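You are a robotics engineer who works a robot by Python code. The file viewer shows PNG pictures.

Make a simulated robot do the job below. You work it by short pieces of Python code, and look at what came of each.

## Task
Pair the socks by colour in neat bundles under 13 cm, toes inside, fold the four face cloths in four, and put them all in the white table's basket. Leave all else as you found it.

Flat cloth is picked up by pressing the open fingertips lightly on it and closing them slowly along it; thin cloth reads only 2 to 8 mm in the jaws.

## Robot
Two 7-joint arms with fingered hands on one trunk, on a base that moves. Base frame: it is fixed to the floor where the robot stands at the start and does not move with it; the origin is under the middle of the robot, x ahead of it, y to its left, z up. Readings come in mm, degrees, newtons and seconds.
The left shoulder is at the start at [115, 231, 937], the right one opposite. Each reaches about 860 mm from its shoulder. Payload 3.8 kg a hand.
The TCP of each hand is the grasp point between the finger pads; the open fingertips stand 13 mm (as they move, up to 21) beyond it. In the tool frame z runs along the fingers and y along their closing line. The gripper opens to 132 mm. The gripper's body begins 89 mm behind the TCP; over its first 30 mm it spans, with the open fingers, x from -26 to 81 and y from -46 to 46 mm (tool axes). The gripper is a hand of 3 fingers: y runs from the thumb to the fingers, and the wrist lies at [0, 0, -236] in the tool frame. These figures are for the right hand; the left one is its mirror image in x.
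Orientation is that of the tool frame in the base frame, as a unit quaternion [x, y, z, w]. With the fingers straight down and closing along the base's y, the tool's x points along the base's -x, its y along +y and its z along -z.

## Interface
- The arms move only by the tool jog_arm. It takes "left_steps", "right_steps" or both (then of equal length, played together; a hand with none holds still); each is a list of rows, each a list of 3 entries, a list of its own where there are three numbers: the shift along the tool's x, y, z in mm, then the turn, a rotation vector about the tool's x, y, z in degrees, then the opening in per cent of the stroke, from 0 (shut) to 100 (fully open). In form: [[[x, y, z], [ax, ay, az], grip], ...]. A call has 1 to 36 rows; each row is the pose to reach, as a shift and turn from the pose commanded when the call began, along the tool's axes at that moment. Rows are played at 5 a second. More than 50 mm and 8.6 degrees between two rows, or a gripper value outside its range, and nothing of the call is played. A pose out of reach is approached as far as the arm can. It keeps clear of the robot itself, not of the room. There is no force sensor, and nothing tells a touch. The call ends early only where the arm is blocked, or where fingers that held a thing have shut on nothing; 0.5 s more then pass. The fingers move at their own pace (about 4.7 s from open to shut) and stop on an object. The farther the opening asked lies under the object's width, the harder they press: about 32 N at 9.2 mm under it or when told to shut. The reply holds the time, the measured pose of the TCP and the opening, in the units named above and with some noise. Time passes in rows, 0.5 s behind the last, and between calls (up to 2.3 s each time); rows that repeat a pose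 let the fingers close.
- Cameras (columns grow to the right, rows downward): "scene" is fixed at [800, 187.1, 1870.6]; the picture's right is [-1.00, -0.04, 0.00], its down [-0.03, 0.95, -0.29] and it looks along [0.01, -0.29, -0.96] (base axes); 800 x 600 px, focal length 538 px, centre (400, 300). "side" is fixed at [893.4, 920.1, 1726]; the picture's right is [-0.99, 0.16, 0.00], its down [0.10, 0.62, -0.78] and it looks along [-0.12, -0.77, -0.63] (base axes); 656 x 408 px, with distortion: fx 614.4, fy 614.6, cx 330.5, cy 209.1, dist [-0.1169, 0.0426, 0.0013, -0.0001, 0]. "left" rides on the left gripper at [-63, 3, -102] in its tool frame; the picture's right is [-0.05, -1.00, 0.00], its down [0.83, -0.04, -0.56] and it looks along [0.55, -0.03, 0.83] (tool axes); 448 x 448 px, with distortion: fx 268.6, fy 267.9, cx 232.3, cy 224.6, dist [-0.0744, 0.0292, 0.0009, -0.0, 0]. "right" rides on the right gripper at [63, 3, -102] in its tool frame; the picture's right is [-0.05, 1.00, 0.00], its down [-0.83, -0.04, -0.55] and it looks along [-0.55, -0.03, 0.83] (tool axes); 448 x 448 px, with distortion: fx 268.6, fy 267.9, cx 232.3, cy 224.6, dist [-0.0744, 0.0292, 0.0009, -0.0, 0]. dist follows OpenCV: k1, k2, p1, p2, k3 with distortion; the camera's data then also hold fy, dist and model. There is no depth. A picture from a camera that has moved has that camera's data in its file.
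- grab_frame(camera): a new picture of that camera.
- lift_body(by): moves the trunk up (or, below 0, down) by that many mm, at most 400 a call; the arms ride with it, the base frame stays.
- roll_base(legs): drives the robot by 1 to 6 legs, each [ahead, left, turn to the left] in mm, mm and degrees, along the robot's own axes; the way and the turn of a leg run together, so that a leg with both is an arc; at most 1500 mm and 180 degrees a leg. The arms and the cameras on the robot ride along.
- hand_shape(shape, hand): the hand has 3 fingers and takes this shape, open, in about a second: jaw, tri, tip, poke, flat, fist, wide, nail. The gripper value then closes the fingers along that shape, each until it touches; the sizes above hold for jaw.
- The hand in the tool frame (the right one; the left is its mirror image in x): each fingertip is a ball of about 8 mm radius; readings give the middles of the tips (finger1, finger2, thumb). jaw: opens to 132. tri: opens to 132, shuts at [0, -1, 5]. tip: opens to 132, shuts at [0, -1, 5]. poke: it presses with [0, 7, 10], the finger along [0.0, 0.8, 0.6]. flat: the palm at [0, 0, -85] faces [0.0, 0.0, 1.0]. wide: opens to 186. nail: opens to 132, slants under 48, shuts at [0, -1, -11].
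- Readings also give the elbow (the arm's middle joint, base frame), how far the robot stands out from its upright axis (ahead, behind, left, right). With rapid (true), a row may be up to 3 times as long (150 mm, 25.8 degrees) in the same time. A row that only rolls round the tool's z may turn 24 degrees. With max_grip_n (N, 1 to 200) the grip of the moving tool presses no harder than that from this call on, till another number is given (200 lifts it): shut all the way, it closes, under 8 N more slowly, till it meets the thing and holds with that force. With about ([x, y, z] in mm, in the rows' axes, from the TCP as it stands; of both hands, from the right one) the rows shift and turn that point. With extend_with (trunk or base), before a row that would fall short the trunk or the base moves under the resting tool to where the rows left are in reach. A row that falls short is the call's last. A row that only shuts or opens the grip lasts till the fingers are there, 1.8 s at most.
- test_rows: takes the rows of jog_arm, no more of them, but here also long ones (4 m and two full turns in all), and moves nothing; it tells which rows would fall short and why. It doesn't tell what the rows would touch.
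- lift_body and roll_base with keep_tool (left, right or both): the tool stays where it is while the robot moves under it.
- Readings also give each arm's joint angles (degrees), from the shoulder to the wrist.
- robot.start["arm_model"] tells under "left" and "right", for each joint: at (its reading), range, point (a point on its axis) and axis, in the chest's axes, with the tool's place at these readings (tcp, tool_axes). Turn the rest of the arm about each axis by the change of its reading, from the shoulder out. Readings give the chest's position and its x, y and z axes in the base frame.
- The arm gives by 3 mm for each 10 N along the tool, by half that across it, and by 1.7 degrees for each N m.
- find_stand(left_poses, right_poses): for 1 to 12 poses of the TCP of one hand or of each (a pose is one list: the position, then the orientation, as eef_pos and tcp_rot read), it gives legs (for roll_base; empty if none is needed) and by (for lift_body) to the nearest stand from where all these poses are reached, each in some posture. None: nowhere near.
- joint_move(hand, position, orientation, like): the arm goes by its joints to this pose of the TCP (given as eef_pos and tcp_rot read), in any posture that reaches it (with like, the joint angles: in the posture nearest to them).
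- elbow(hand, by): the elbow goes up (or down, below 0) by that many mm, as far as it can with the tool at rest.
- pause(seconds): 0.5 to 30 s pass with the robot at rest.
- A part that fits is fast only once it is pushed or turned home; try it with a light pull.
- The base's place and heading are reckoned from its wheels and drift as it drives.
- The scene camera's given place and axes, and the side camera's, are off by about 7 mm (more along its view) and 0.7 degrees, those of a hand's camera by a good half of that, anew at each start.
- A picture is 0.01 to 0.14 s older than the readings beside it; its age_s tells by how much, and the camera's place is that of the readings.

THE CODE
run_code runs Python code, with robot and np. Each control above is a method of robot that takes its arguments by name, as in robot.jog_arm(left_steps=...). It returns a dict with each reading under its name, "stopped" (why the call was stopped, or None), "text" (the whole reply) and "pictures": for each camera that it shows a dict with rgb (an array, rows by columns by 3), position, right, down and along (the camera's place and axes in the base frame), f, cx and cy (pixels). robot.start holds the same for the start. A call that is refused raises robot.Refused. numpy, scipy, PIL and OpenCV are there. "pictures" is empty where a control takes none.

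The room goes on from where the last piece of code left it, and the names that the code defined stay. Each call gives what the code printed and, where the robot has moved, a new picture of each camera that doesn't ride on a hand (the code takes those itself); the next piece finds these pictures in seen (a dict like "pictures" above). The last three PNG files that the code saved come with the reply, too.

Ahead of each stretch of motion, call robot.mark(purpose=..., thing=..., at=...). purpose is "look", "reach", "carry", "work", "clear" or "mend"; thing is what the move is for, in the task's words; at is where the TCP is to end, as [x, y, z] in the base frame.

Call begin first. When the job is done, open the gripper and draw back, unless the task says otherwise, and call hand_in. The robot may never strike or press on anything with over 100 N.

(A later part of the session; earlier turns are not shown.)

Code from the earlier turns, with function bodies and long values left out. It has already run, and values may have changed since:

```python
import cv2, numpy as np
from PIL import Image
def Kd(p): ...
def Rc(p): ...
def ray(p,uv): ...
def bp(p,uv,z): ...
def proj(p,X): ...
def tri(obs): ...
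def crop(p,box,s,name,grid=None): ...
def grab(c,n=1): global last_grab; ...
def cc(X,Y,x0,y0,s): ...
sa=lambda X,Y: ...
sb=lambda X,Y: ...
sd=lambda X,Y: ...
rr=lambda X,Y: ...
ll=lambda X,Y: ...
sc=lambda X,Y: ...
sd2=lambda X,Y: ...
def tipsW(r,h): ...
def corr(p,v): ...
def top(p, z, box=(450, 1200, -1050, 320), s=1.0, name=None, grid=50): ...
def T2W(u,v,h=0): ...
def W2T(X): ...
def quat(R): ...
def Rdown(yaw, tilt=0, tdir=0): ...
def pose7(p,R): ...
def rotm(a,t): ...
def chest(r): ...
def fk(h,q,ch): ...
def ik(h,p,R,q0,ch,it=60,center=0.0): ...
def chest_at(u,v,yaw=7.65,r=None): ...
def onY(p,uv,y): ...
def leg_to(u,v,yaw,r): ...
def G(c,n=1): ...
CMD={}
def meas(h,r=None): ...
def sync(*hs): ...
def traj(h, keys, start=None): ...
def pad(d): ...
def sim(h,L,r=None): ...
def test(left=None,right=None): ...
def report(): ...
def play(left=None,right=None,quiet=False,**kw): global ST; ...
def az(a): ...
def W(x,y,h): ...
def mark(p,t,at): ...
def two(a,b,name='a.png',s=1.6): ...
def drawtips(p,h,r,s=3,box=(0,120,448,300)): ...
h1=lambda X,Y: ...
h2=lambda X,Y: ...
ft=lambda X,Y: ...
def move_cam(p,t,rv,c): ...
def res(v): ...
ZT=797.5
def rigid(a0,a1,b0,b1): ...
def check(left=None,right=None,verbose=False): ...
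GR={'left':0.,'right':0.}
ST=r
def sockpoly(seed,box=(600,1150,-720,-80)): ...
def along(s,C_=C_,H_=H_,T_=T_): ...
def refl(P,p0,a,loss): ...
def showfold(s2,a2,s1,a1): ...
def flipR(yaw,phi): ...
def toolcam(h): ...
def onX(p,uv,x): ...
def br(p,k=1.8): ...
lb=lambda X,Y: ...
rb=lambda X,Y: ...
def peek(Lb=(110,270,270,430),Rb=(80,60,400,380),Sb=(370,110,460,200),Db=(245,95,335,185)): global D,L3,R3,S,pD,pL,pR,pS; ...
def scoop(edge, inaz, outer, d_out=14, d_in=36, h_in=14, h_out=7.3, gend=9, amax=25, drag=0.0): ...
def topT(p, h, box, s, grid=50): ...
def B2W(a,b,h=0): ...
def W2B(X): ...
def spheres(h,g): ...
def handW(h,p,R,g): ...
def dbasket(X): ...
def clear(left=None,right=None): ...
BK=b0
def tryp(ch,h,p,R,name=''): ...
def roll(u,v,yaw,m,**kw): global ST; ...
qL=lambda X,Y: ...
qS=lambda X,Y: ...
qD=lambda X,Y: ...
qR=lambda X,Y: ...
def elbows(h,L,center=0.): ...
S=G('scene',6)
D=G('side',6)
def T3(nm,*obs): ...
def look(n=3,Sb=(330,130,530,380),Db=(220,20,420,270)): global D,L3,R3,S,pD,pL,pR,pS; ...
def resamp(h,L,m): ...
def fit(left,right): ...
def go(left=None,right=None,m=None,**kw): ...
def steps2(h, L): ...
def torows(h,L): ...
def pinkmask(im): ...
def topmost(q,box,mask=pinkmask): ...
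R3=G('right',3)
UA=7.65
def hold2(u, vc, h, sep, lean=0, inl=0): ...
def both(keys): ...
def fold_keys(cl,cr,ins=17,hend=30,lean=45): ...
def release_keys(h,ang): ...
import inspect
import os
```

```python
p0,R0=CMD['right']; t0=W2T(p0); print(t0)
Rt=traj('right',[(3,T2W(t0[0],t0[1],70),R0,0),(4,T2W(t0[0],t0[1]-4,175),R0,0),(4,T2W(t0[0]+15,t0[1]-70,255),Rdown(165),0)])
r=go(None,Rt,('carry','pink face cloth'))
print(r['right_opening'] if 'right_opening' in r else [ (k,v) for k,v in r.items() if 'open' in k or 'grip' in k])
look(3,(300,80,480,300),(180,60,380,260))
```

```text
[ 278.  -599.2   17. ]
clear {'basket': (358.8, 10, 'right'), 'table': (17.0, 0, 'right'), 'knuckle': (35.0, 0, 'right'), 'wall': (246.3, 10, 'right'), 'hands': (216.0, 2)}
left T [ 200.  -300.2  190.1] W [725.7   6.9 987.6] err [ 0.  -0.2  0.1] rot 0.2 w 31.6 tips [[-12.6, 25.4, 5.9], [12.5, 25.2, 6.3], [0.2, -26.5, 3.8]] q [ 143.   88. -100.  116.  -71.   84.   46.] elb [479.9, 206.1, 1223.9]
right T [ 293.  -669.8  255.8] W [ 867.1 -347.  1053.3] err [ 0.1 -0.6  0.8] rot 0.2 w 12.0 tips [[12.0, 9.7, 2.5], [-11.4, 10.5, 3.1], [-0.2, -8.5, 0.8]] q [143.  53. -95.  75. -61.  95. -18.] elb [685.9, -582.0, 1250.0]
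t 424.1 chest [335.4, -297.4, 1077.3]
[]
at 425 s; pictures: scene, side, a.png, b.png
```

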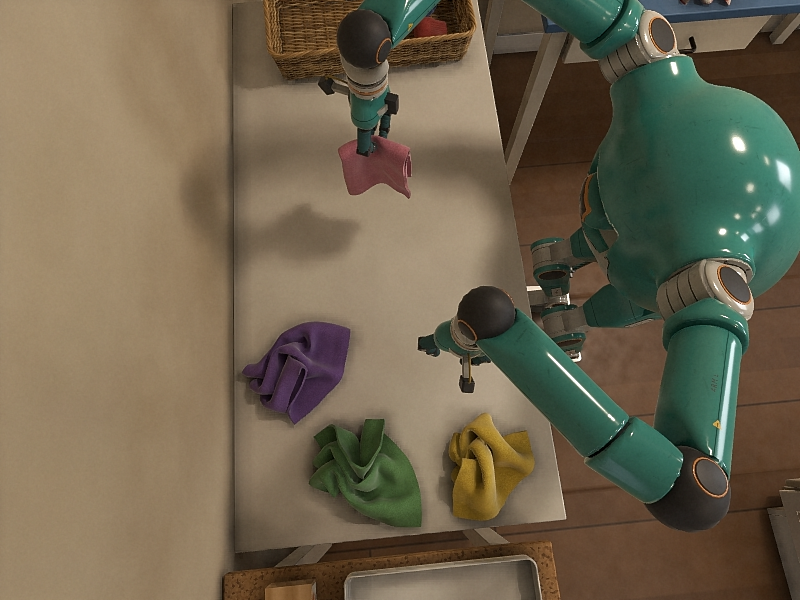

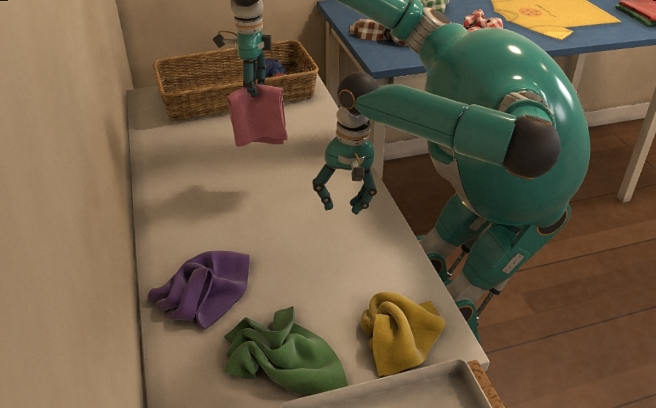

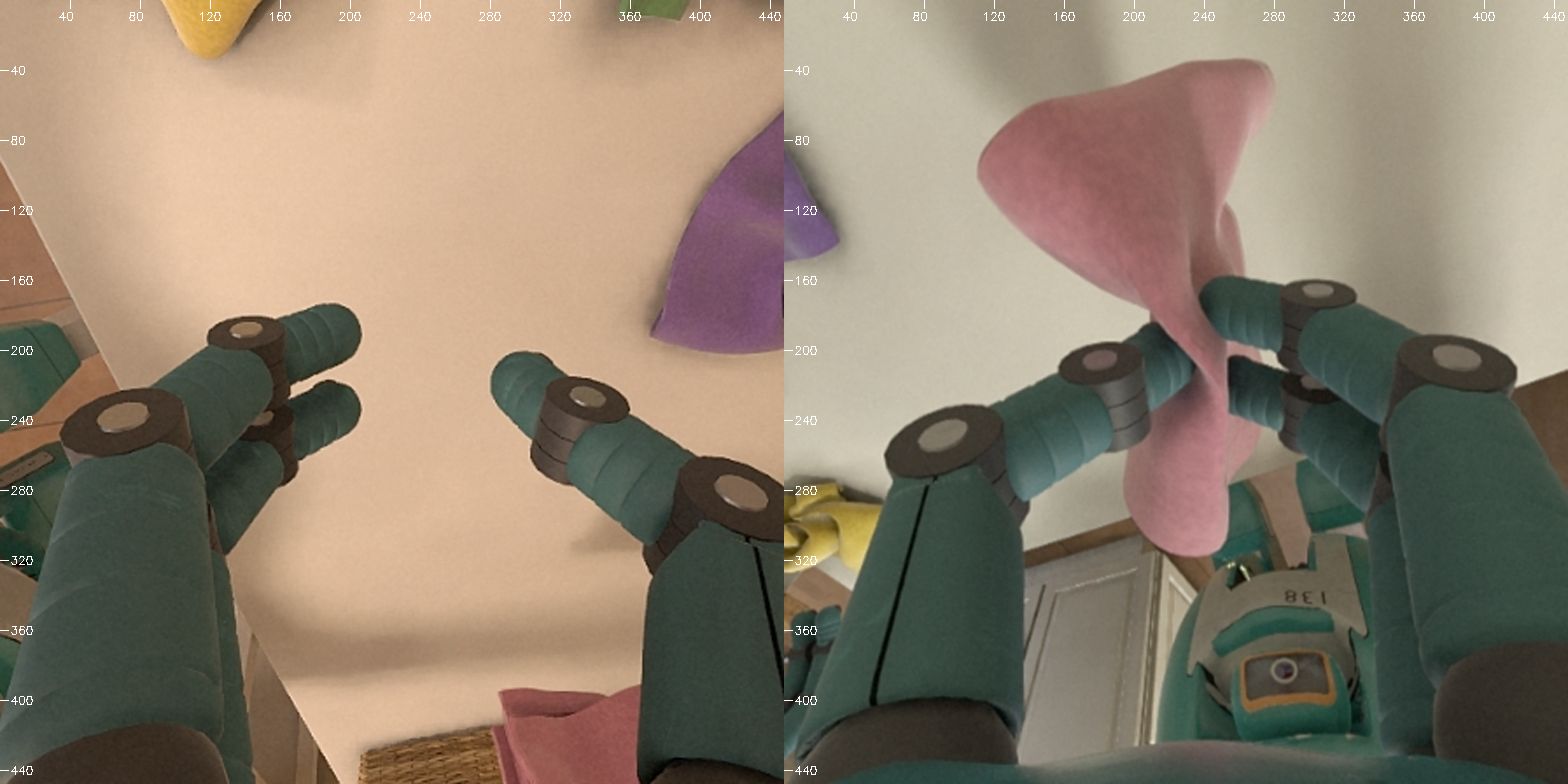

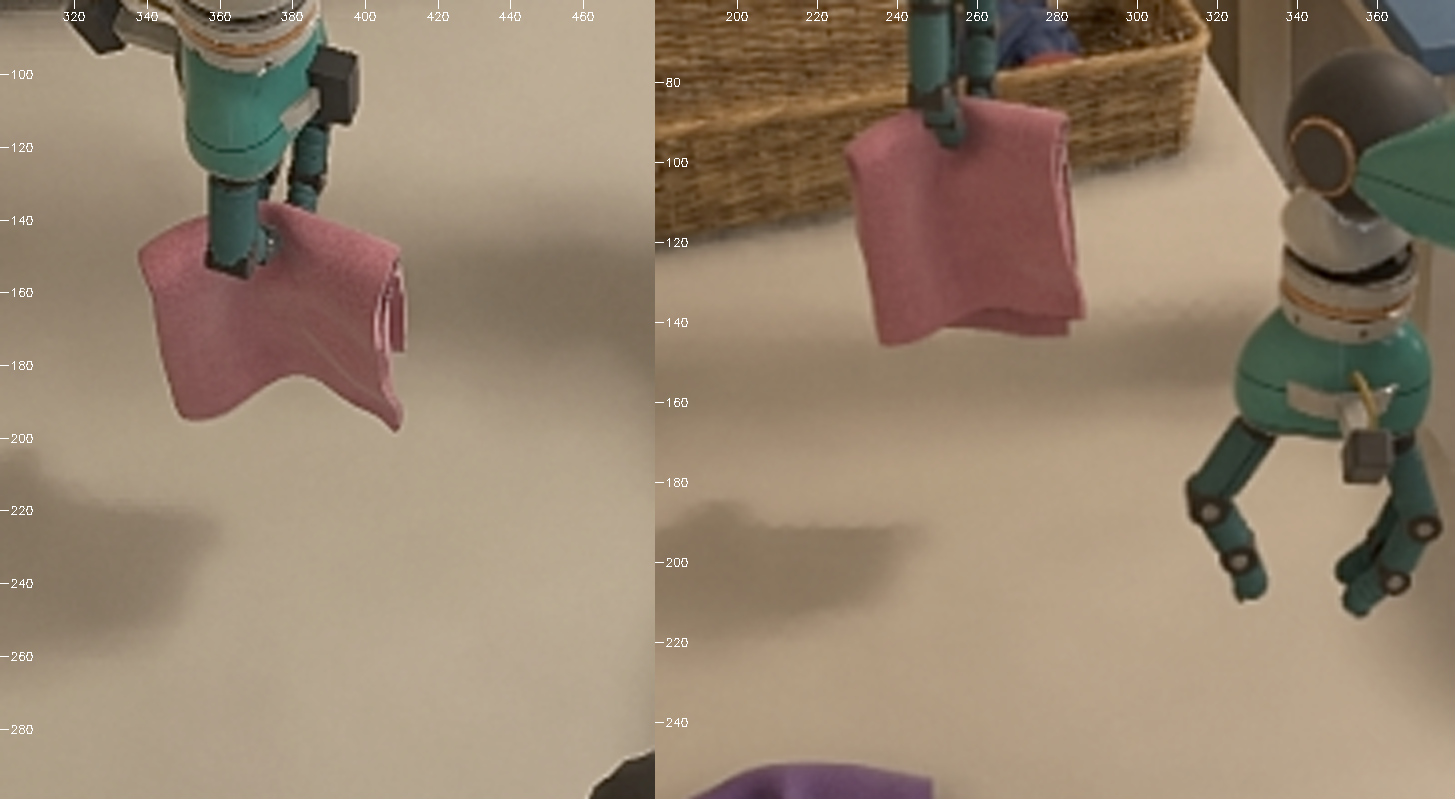

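```python
AB=UA+BK['a']; YB=AB+90
ch=chest(ST)
for a,h,ln,td in [(170,265,45,AB),(170,140,45,AB),(170,140,55,AB),(150,140,50,AB),(170,140,50,AB-12),(170,140,55,AB-12),(110,80,45,AB),(70,30,45,AB),(70,30,50,AB),(70,30,50,AB-10)]:
    tryp(ch,'right',B2W(a,0,h),Rdown(YB,ln,td),f'{a},{h},{ln},{td:.0f}')
print(ST['text'])
```

```text
170,265,45,10 right  err    0 q [116.  83. -79.  39. -68.  60. -23.] elbow h 365
   170,140,45,10 right  err    0 q [101.  85. -82.  50. -59.  43. -23.] elbow h 322
   170,140,55,10 right  err    0 q [ 96.  90. -82.  60. -51.  27. -28.] elbow h 321
   150,140,50,10 right  err    0 q [ 98.  93. -83.  62. -57.  33. -22.] elbow h 330
   170,140,50,-2 right  err    0 q [101.  90. -84.  65. -84.  32.  -0.] elbow h 330
   170,140,55,-2 right  err    0 q [ 99.  92. -85.  69. -90.  24.   7.] elbow h 329
   110,80,45,10  right  err    0 q [ 92.  96. -85.  69. -56.  29. -21.] elbow h 326
   70,30,45,10   right  err    0 q [ 85. 100. -87.  77. -49.  19. -27.] elbow h 325
   70,30,50,10   right  err    0 q [ 81. 101. -86.  79. -34.  12. -41.] elbow h 324
   70,30,50,0    right  err    0 q [  83.  101.  -87.   86. -106.   11.   27.] elbow h 328
time_s: 424.1
left_eef_pos: [725.7, 6.9, 987.6]
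left_tcp_rot: [-0.691, 0.721, -0.032, 0.042]
left_width: 31.6
left_shape: jaw
left_fingertips: [[-12.6, 25.4, 5.9], [12.5, 25.2, 6.3], [0.2, -26.5, 3.8]]
left_joint angles: [142.9, 87.5, -100.1, 116.3, -70.7, 84.0, 45.5]
left_elbow: [479.9, 206.1, 1223.9]
right_eef_pos: [867.1, -347.0, 1053.3]
right_tcp_rot: [0.992, -0.129, -0.001, -0.001]
right_width: 12.0
right_shape: jaw
right_fingertips: [[12.0, 9.7, 2.5], [-11.4, 10.5, 3.1], [-0.2, -8.5, 0.8]]
right_joint angles: [142.7, 53.1, -94.6, 74.7, -61.0, 94.9, -17.9]
right_elbow: [685.9, -582.0, 1250.0]
right joints allow a turn about the tool's z of: [210.0, -160.0]
trunk travel left (down, up): [-378.0, 104.0]
robot x, y, heading: [297.3, -302.4, 7.0]
stands out: [650.0, 280.0, 560.0, 400.0]
chest position: [335.4, -297.4, 1077.3]
chest axes: [[0.8883, 0.1101, -0.4459], [-0.123, 0.9924, 0.0], [0.4425, 0.0548, 0.8951]]
at 425 s; pictures: none, as the robot has not moved
```

```python
Rt=traj('right',[(7,T2W(365,-900,270),Rdown(132,18,AB),0),(8,B2W(150,0,245),Rdown(YB,38,AB),0)])
elbows('right',Rt)
r=go(None,Rt,('carry','pink face cloth'))
look(3,(230,0,490,140),(130,0,340,150))
```

```text
right lowest elbow 14 [   11.4 -1027.4   378. ] [124.  82. -96.  38. -60.  63. -24.] max err 0.0
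clear {'basket': (140.5, 10, 'right'), 'table': (174.2, 0, 'left'), 'knuckle': (190.8, 0, 'left'), 'wall': (172.6, 14, 'right'), 'hands': (313.8, 0)}
left T [ 200.  -300.3  190.2] W [725.7   6.8 987.7] err [ 0.  -0.3  0.2] rot 0.2 w 31.6 tips [[-12.6, 25.4, 5.9], [12.5, 25.2, 6.3], [0.2, -26.5, 3.8]] q [ 143.   88. -100.  116.  -71.   84.   46.] elb [480.1, 205.9, 1222.8]
right T [  424.2 -1143.2   245.5] W [1060.1 -798.8 1043. ] err [-0.6 -0.6  0.5] rot 0.4 w 11.6 tips [[12.2, 6.6, 3.5], [-12.6, 9.6, 2.5], [-0.2, -8.5, 0.8]] q [124.  82. -96.  38. -60.  64. -23.] elb [635.2, -738.9, 1176.0]
t 428.6 chest [335.4, -297.6, 1077.3]
at 430 s; pictures: scene, side, a.png
```

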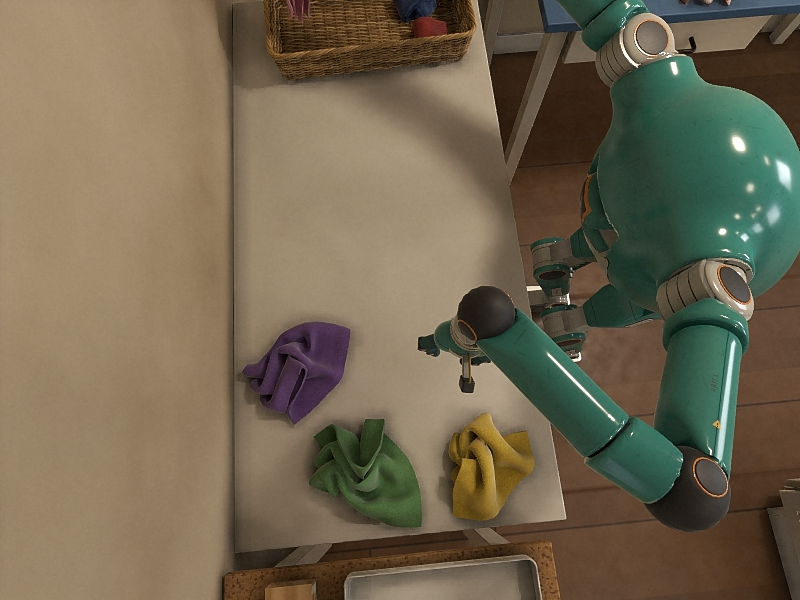

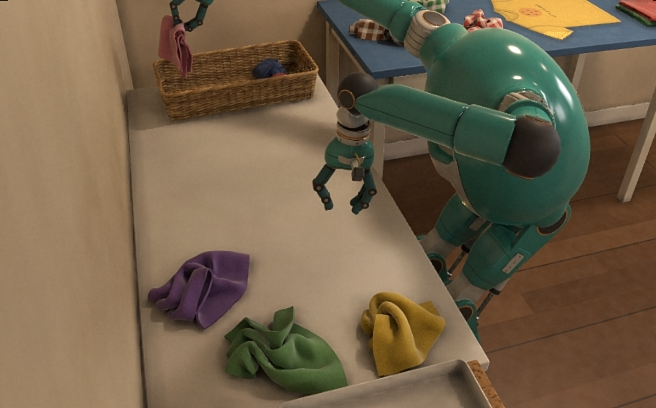

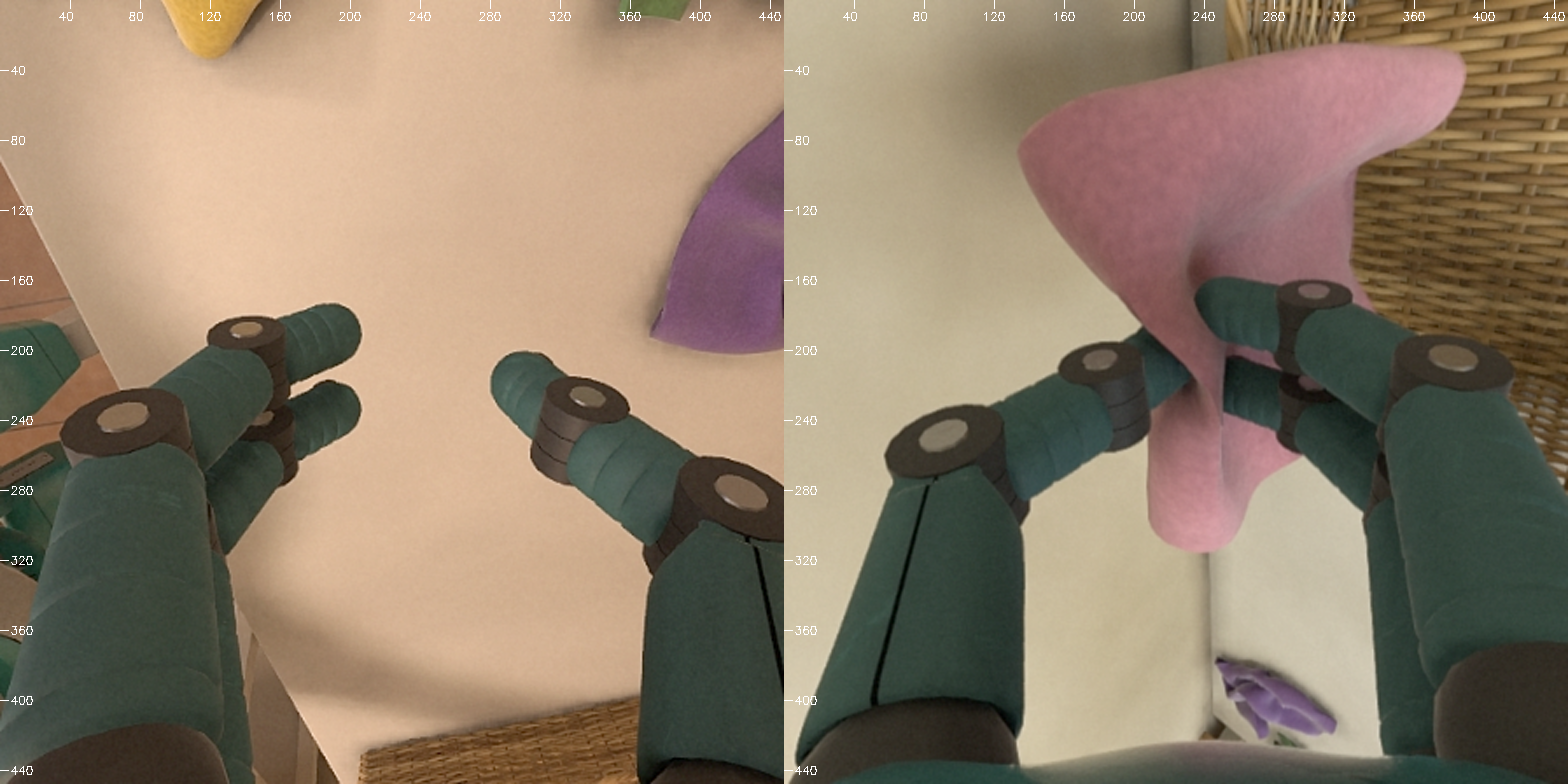

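```python
S=G('scene',3);D=G('side',3)
a=crop(br(S,1.4),(255,0,355,90),8,'a.png',10); b=crop(br(D,1.4),(140,0,240,90),8,'b.png',10); Image.fromarray(np.hstack([a,b])).save('c.png')
for q in [(150,0,245),(150,0,120),(180,70,120),(180,-70,120),(214,102,6),(214,-102,6),(237,126,100),(237,-126,100)]:
    print(q,np.round(proj(S,B2W(*q))),np.round(proj(D,B2W(*q))))
```

```text
(150, 0, 245) [290. -50.] [178.  26.]
(150, 0, 120) [301.   0.] [184.  66.]
(180, 70, 120) [290.  27.] [177.  77.]
(180, -70, 120) [285. -22.] [171.  58.]
(214, 102, 6) [286.  76.] [172. 119.]
(214, -102, 6) [280.   9.] [164.  88.]
(237, 126, 100) [268.  57.] [160.  95.]
(237, -126, 100) [261. -30.] [151.  59.]
at 430 s; pictures: a.png, b.png, c.png
```

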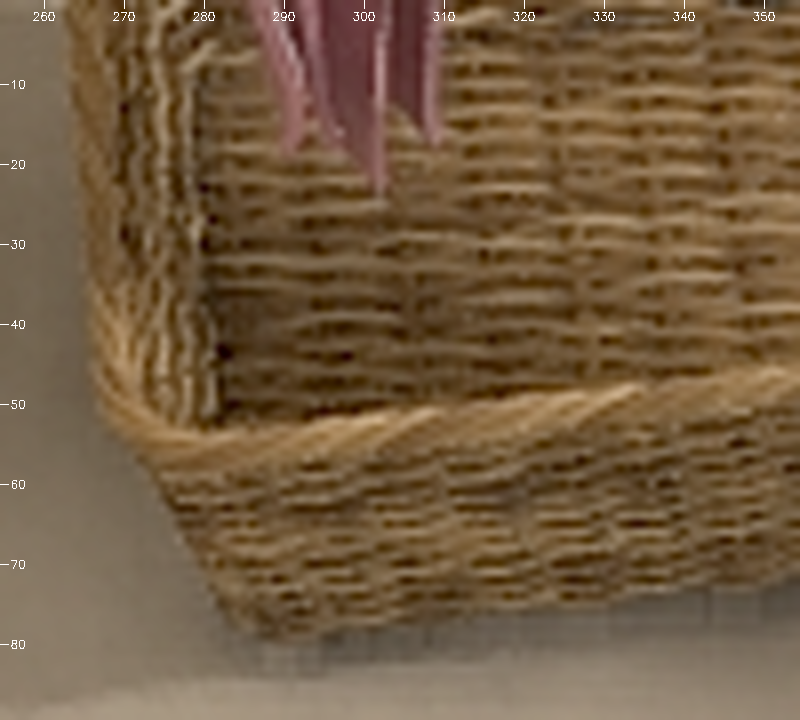

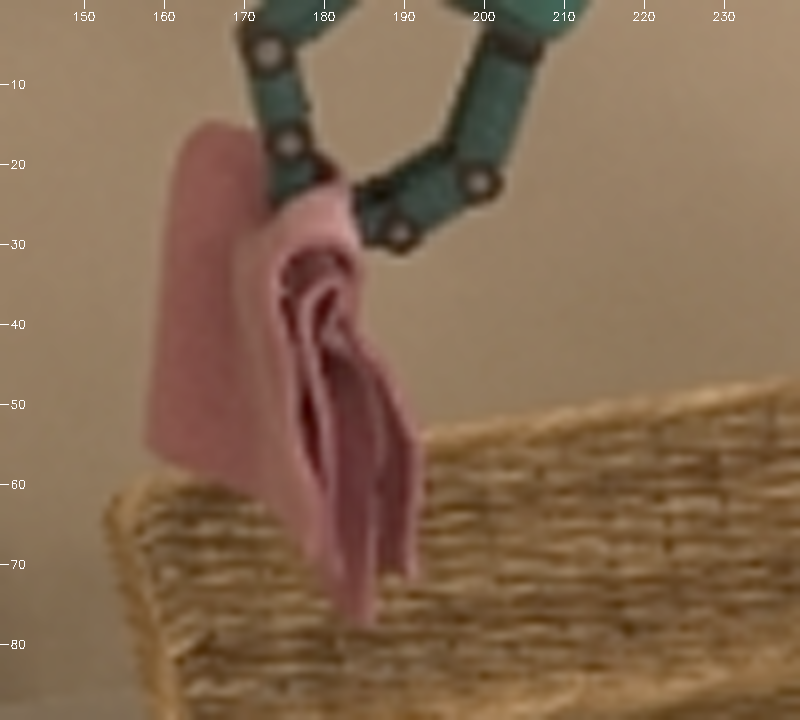

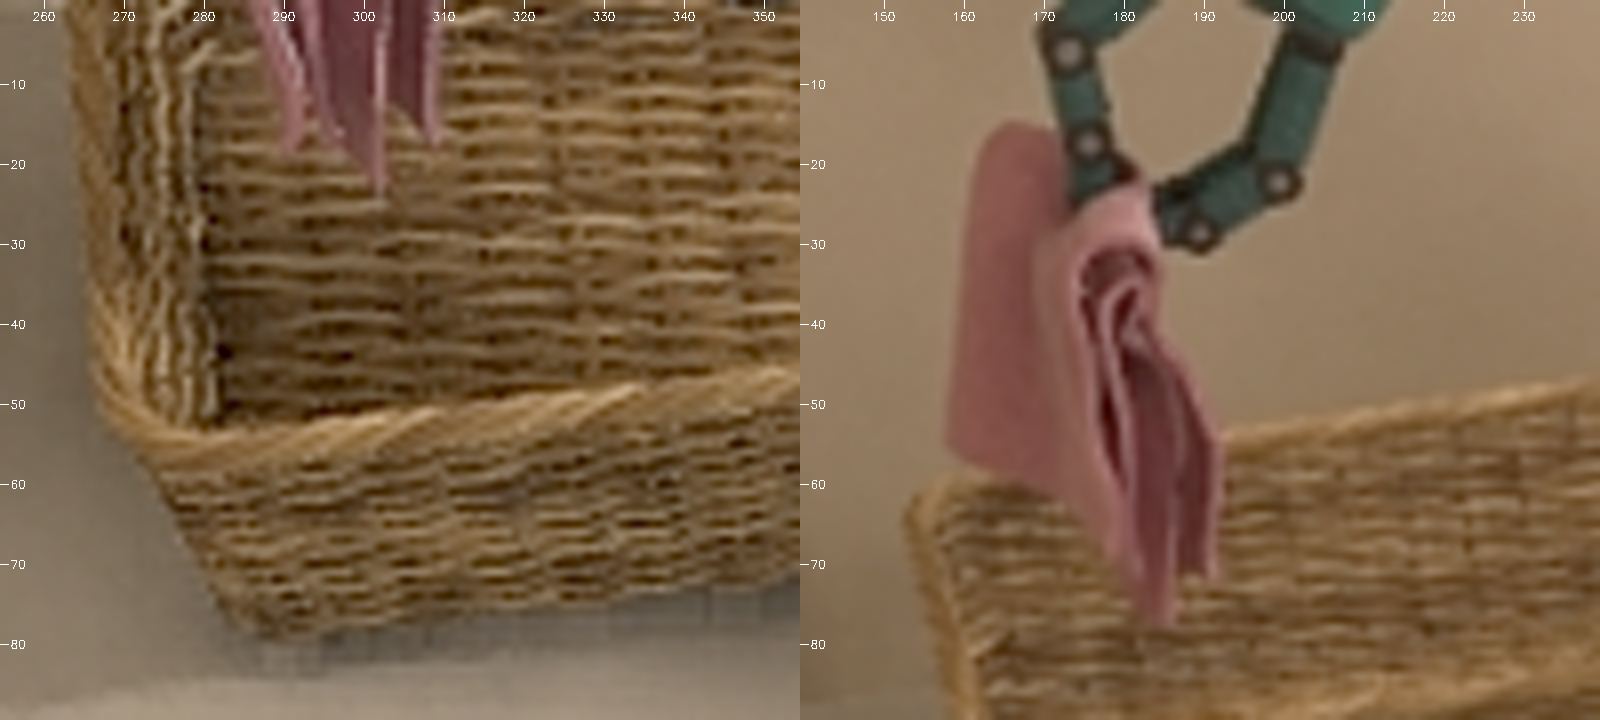

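```python
for nm,s_,d_ in [('mid',(302,24),(184,77)),('near',(308.5,17),(190.5,71.5)),('far',(291,17.5),(179,70))]:
    X=T3(nm,(S,s_),(D,d_)); print(W2B(X))
for b in (-50,-65,-80):
    o,d=np.array(D['position']),ray(D,(158,56))
    d=d[1] if isinstance(d,tuple) else d
    ts=np.linspace(1500,2400,901); Bs=np.array([W2B(o+t*d) for t in ts]); i=np.argmin(abs(Bs[:,1]-b)); print(b,Bs[i])
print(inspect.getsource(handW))
```

```text
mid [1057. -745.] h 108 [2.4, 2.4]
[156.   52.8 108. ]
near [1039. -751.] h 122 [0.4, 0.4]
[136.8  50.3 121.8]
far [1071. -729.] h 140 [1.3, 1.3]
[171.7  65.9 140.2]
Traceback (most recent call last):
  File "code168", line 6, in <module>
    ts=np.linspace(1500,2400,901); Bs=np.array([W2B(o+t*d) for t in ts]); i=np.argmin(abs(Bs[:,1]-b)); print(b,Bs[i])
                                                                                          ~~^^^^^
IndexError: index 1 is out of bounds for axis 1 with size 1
at 430 s; pictures: none, as the robot has not moved
```

```python
Rt=traj('right',[(4,B2W(146,4,150),Rdown(YB-8,38,AB),0),(2,B2W(124,4,122),Rdown(YB-8,40,AB),0),(2,B2W(96,4,92),Rdown(YB-6,43,AB),0),(2,B2W(72,4,58),Rdown(YB-4,46,AB),0),(3,B2W(56,4,34),Rdown(YB-2,48,AB),0)])
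elbows('right',Rt)
r=go(None,Rt,('carry','pink face cloth'))
look(3,(255,0,415,90),(140,0,300,130))
```

```text
right lowest elbow 12 [  -99.7 -1094.1   338.1] [ 91. 103. -97.  83. -39.  13. -34.] max err 0.0
clear {'basket': (32.4, 12, 'right'), 'table': (14.9, 12, 'right'), 'knuckle': (15.0, 12, 'right'), 'wall': (173.1, 0, 'right'), 'hands': (745.0, 6)}
left T [ 200.  -300.1  190.1] W [725.7   7.  987.6] err [ 0.  -0.1  0.1] rot 0.2 w 31.6 tips [[-12.6, 25.4, 5.9], [12.5, 25.2, 6.3], [0.2, -26.5, 3.8]] q [ 143.   88. -100.  116.  -71.   84.   46.] elb [480.1, 205.9, 1222.8]
right T [  330.5 -1142.9    34.4] W [ 967.2 -810.9  831.9] err [-0.3 -0.2  0.4] rot 0.1 w 10.6 tips [[12.2, 6.6, 3.5], [-12.6, 9.6, 2.5], [-0.4, -9.5, 0.8]] q [ 89. 103. -95.  83. -40.  13. -32.] elb [533.0, -819.9, 1133.9]
t 433.1 chest [335.3, -297.4, 1077.3]
at 433 s; pictures: scene, side, a.png
```

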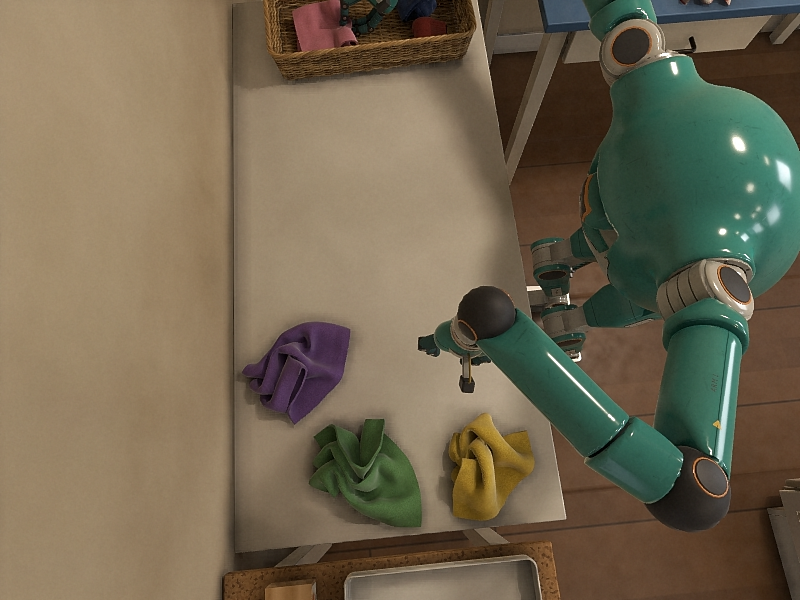

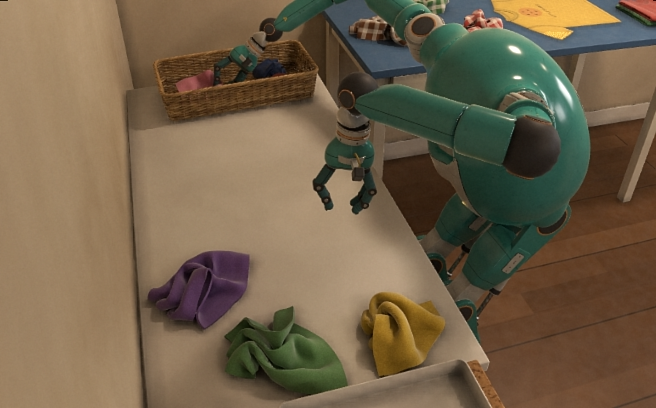

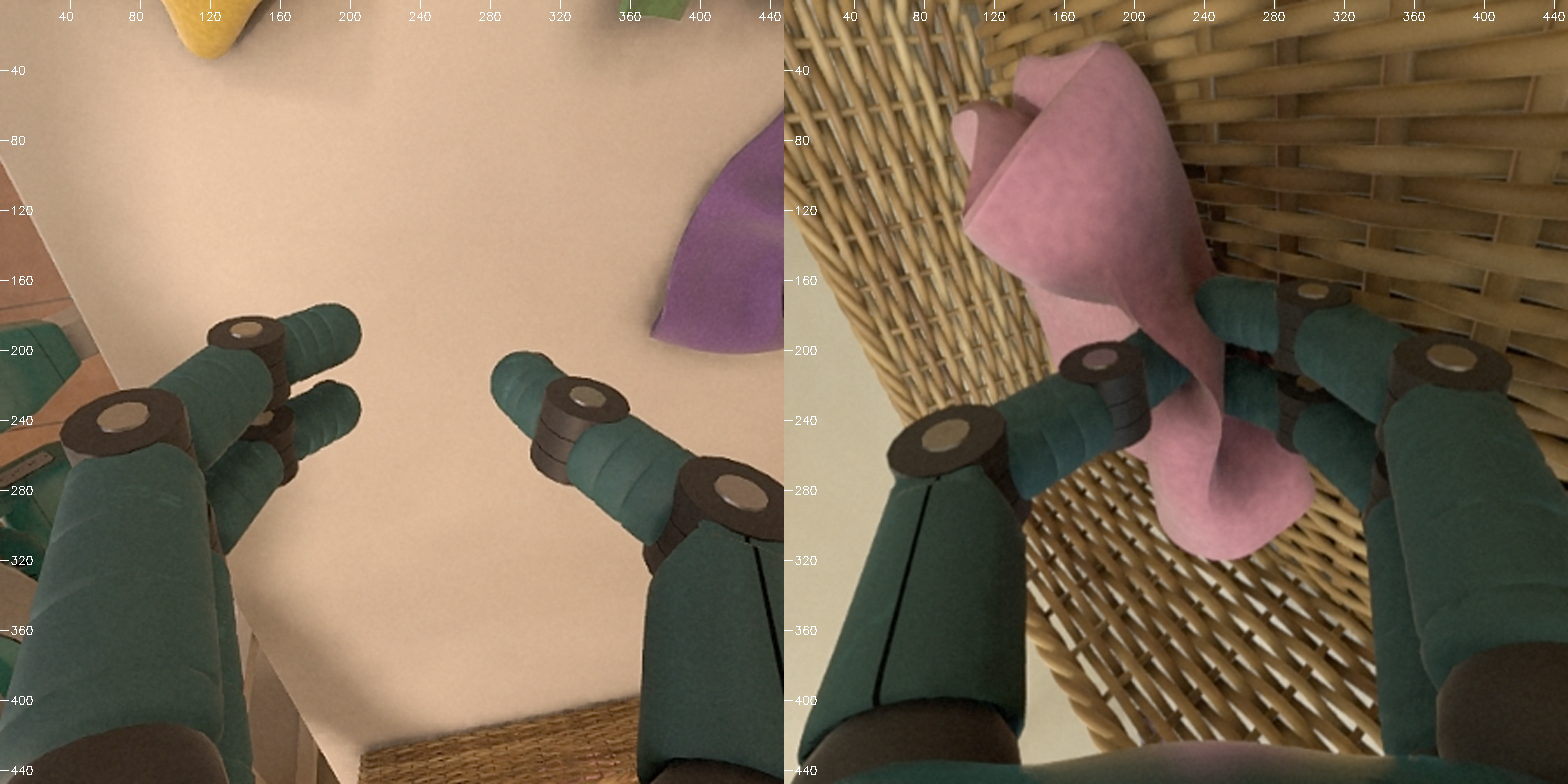

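```python
S=G('scene',4);D=G('side',4)
a=crop(br(S,1.6),(275,0,395,70),10,'a.png',10); b=crop(br(D,1.6),(160,45,260,110),12,'b.png',10); Image.fromarray(np.vstack([a,b])).save('c.png')
os.remove('a.png');os.remove('b.png')
```

```text
at 433 s; pictures: c.png
```

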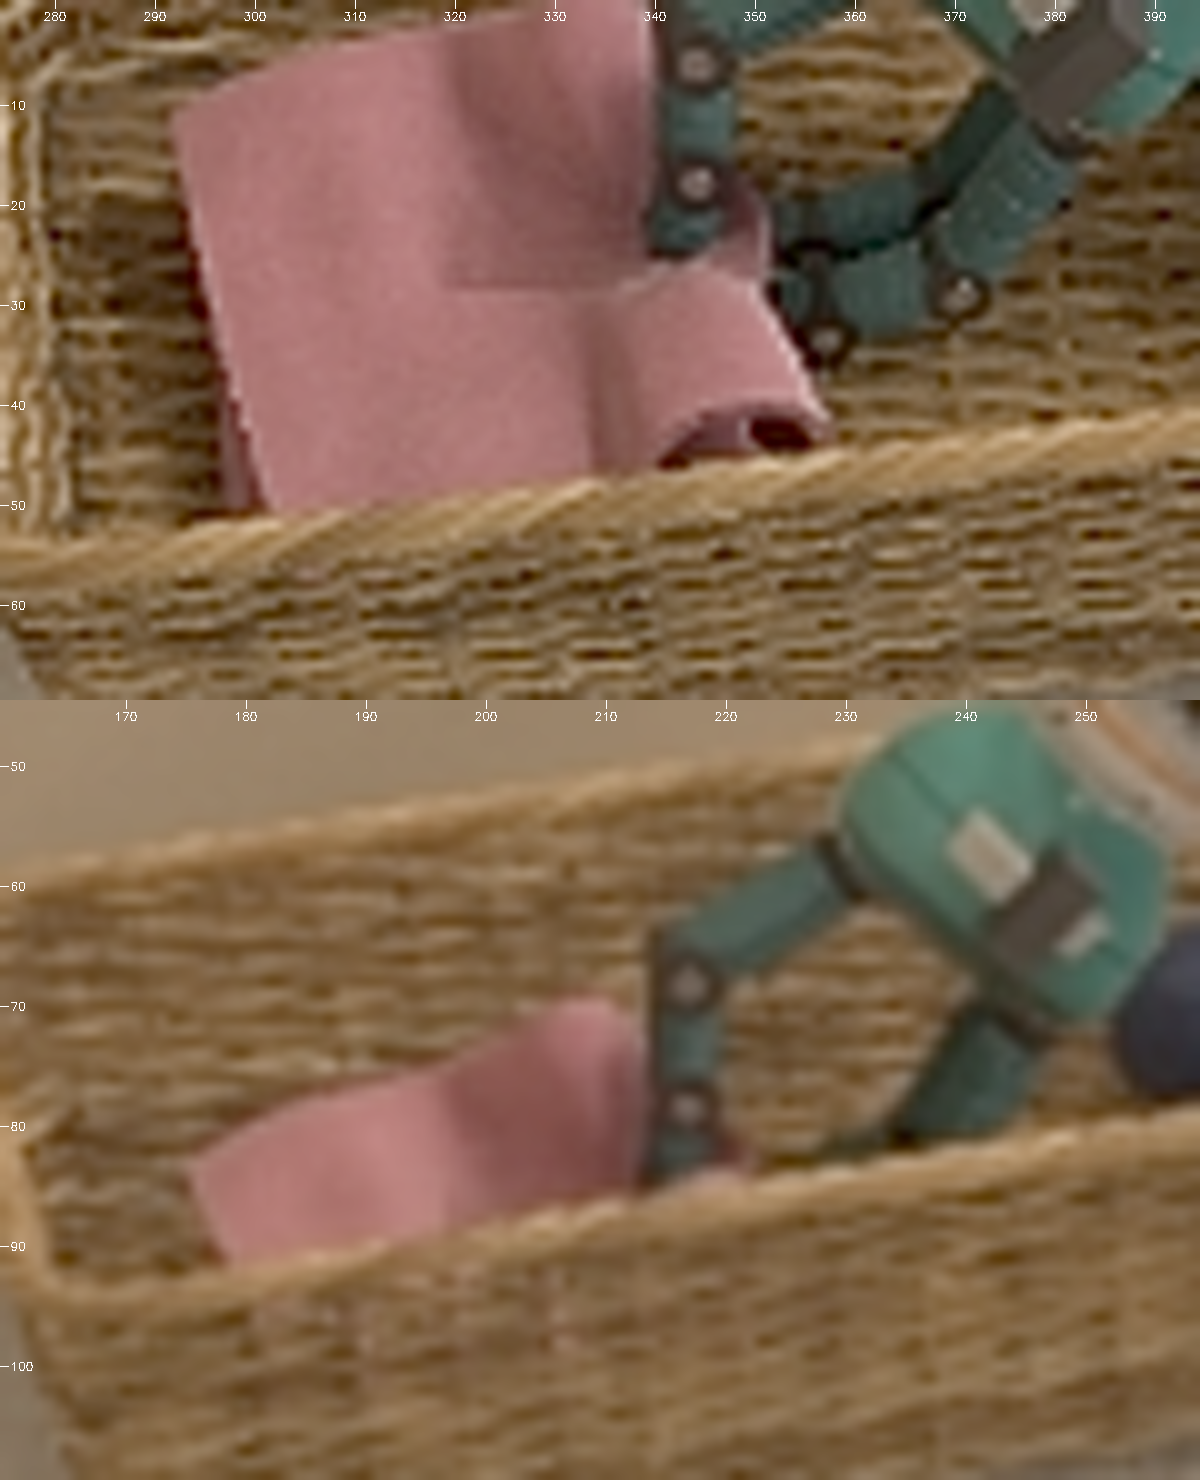

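```python
Rt=traj('right',[(4,B2W(52,4,38),Rdown(YB-2,48,AB),20),(3,B2W(30,4,48),Rdown(YB-2,46,AB),30),(2,B2W(12,4,85),Rdown(YB-2,36,AB),34),(3,B2W(0,20,190),Rdown(YB-2,20,AB),34)])
elbows('right',Rt)
r=go(None,Rt,('clear','pink face cloth'))
look(3,(255,0,475,90),(140,0,320,130))
```

```text
right lowest elbow 0 [ -101.2 -1094.5   337.2] [ 89. 103. -94.  83. -40.  13. -33.] max err 0.0
clear {'basket': (32.5, 0, 'right'), 'table': (13.0, 3, 'right'), 'knuckle': (14.3, 3, 'right'), 'wall': (267.4, 3, 'right'), 'hands': (719.2, 11)}
left T [ 199.7 -300.   189.9] W [725.4   7.1 987.4] err [-0.3  0.  -0.1] rot 0.2 w 31.6 tips [[-12.6, 25.4, 5.9], [12.5, 25.2, 6.3], [0.2, -26.5, 3.8]] q [ 143.   87. -100.  116.  -71.   84.   46.] elb [480.1, 206.1, 1224.0]
right T [  273.7 -1129.    190.5] W [ 909.1 -804.7  988. ] err [-0.4 -0.   0.5] rot 0.4 w 32.8 tips [[12.6, 24.8, 5.4], [-12.3, 24.3, 4.7], [-0.1, -26.3, 4.5]] q [113. 104. -83.  75. -74.  76.  -4.] elb [533.0, -810.9, 1170.9]
t 436.0 chest [335.3, -297.3, 1078.1]
at 436 s; pictures: scene, side, a.png
```

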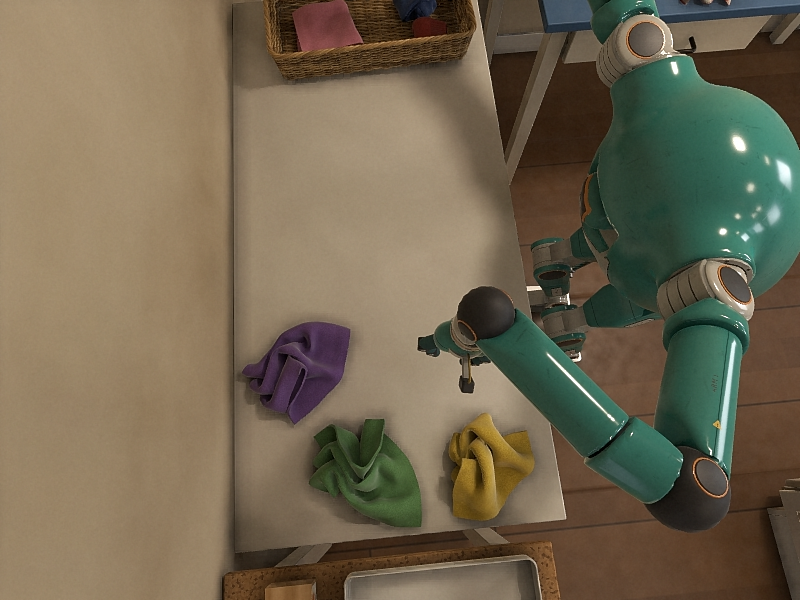

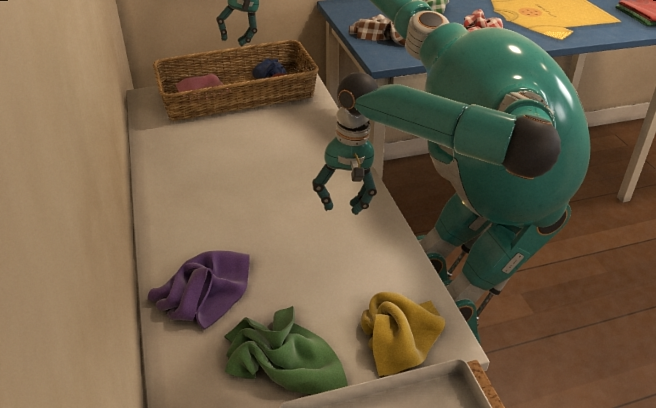

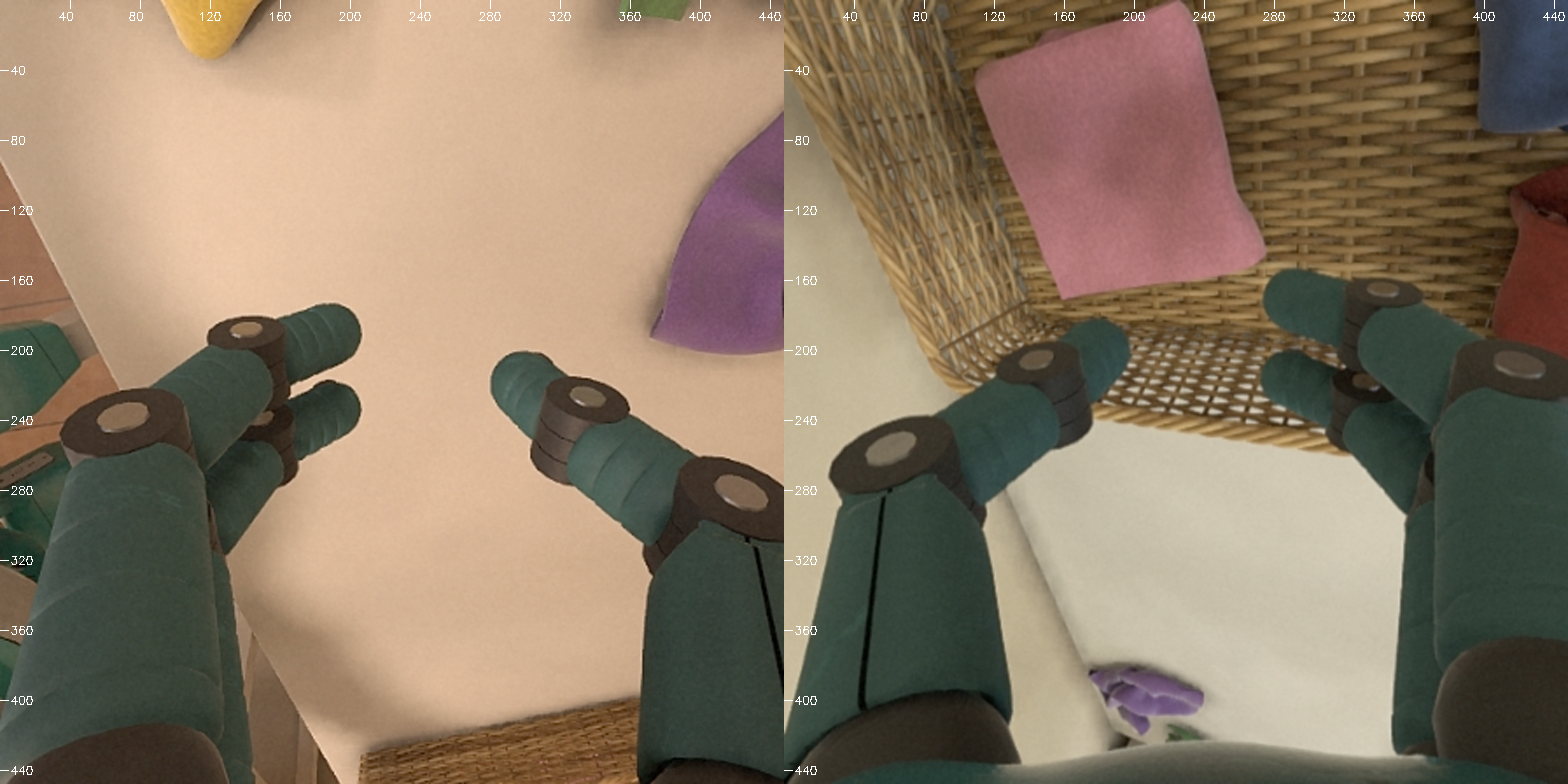

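```python
for uv in [(110,42),(228,0),(274,150),(159,170)]:
    print(W2B(bp(R3,uv,ZT+20)))
S=G('scene',6);D=G('side',6)
a=topT(br(S,1.3),10,(0,620,-520,20),1.8); Image.fromarray(a).save('a.png')
b=topT(br(D,1.3),10,(0,620,-520,20),1.8); Image.fromarray(b).save('b.png')
```

```text
[191.3 -59.1  20. ]
[ 57.5 -74.9  20. ]
[20.8 54.7 20. ]
[170.1  84.1  20. ]
Traceback (most recent call last):
  File "code172", line 4, in <module>
    a=topT(br(S,1.3),10,(0,620,-520,20),1.8); Image.fromarray(a).save('a.png')
  File "code43", line 6, in topT
    Rm=np.array([U,V,Z]); q=dict(p); q['position']=W2T(p['position']); q['right'],q['down'],q['along']=Rc(p)@Rm.T
                            ~~~~^^^
ValueError: dictionary update sequence element #0 has length 800; 2 is required
at 436 s; pictures: none, as the robot has not moved
```

```python
def brp(p,k=1.3):
    q=dict(p); q['rgb']=br(p,k); return q
a=topT(brp(S),10,(0,620,-520,20),1.8); Image.fromarray(a).save('a.png')
b=topT(brp(D),10,(0,620,-520,20),1.8); Image.fromarray(b).save('b.png')
L3=G('left',4); crop(br(L3,1.2),(0,0,448,448),2.2,'c.png',40);
```

```text
at 436 s; pictures: a.png, b.png, c.png
```

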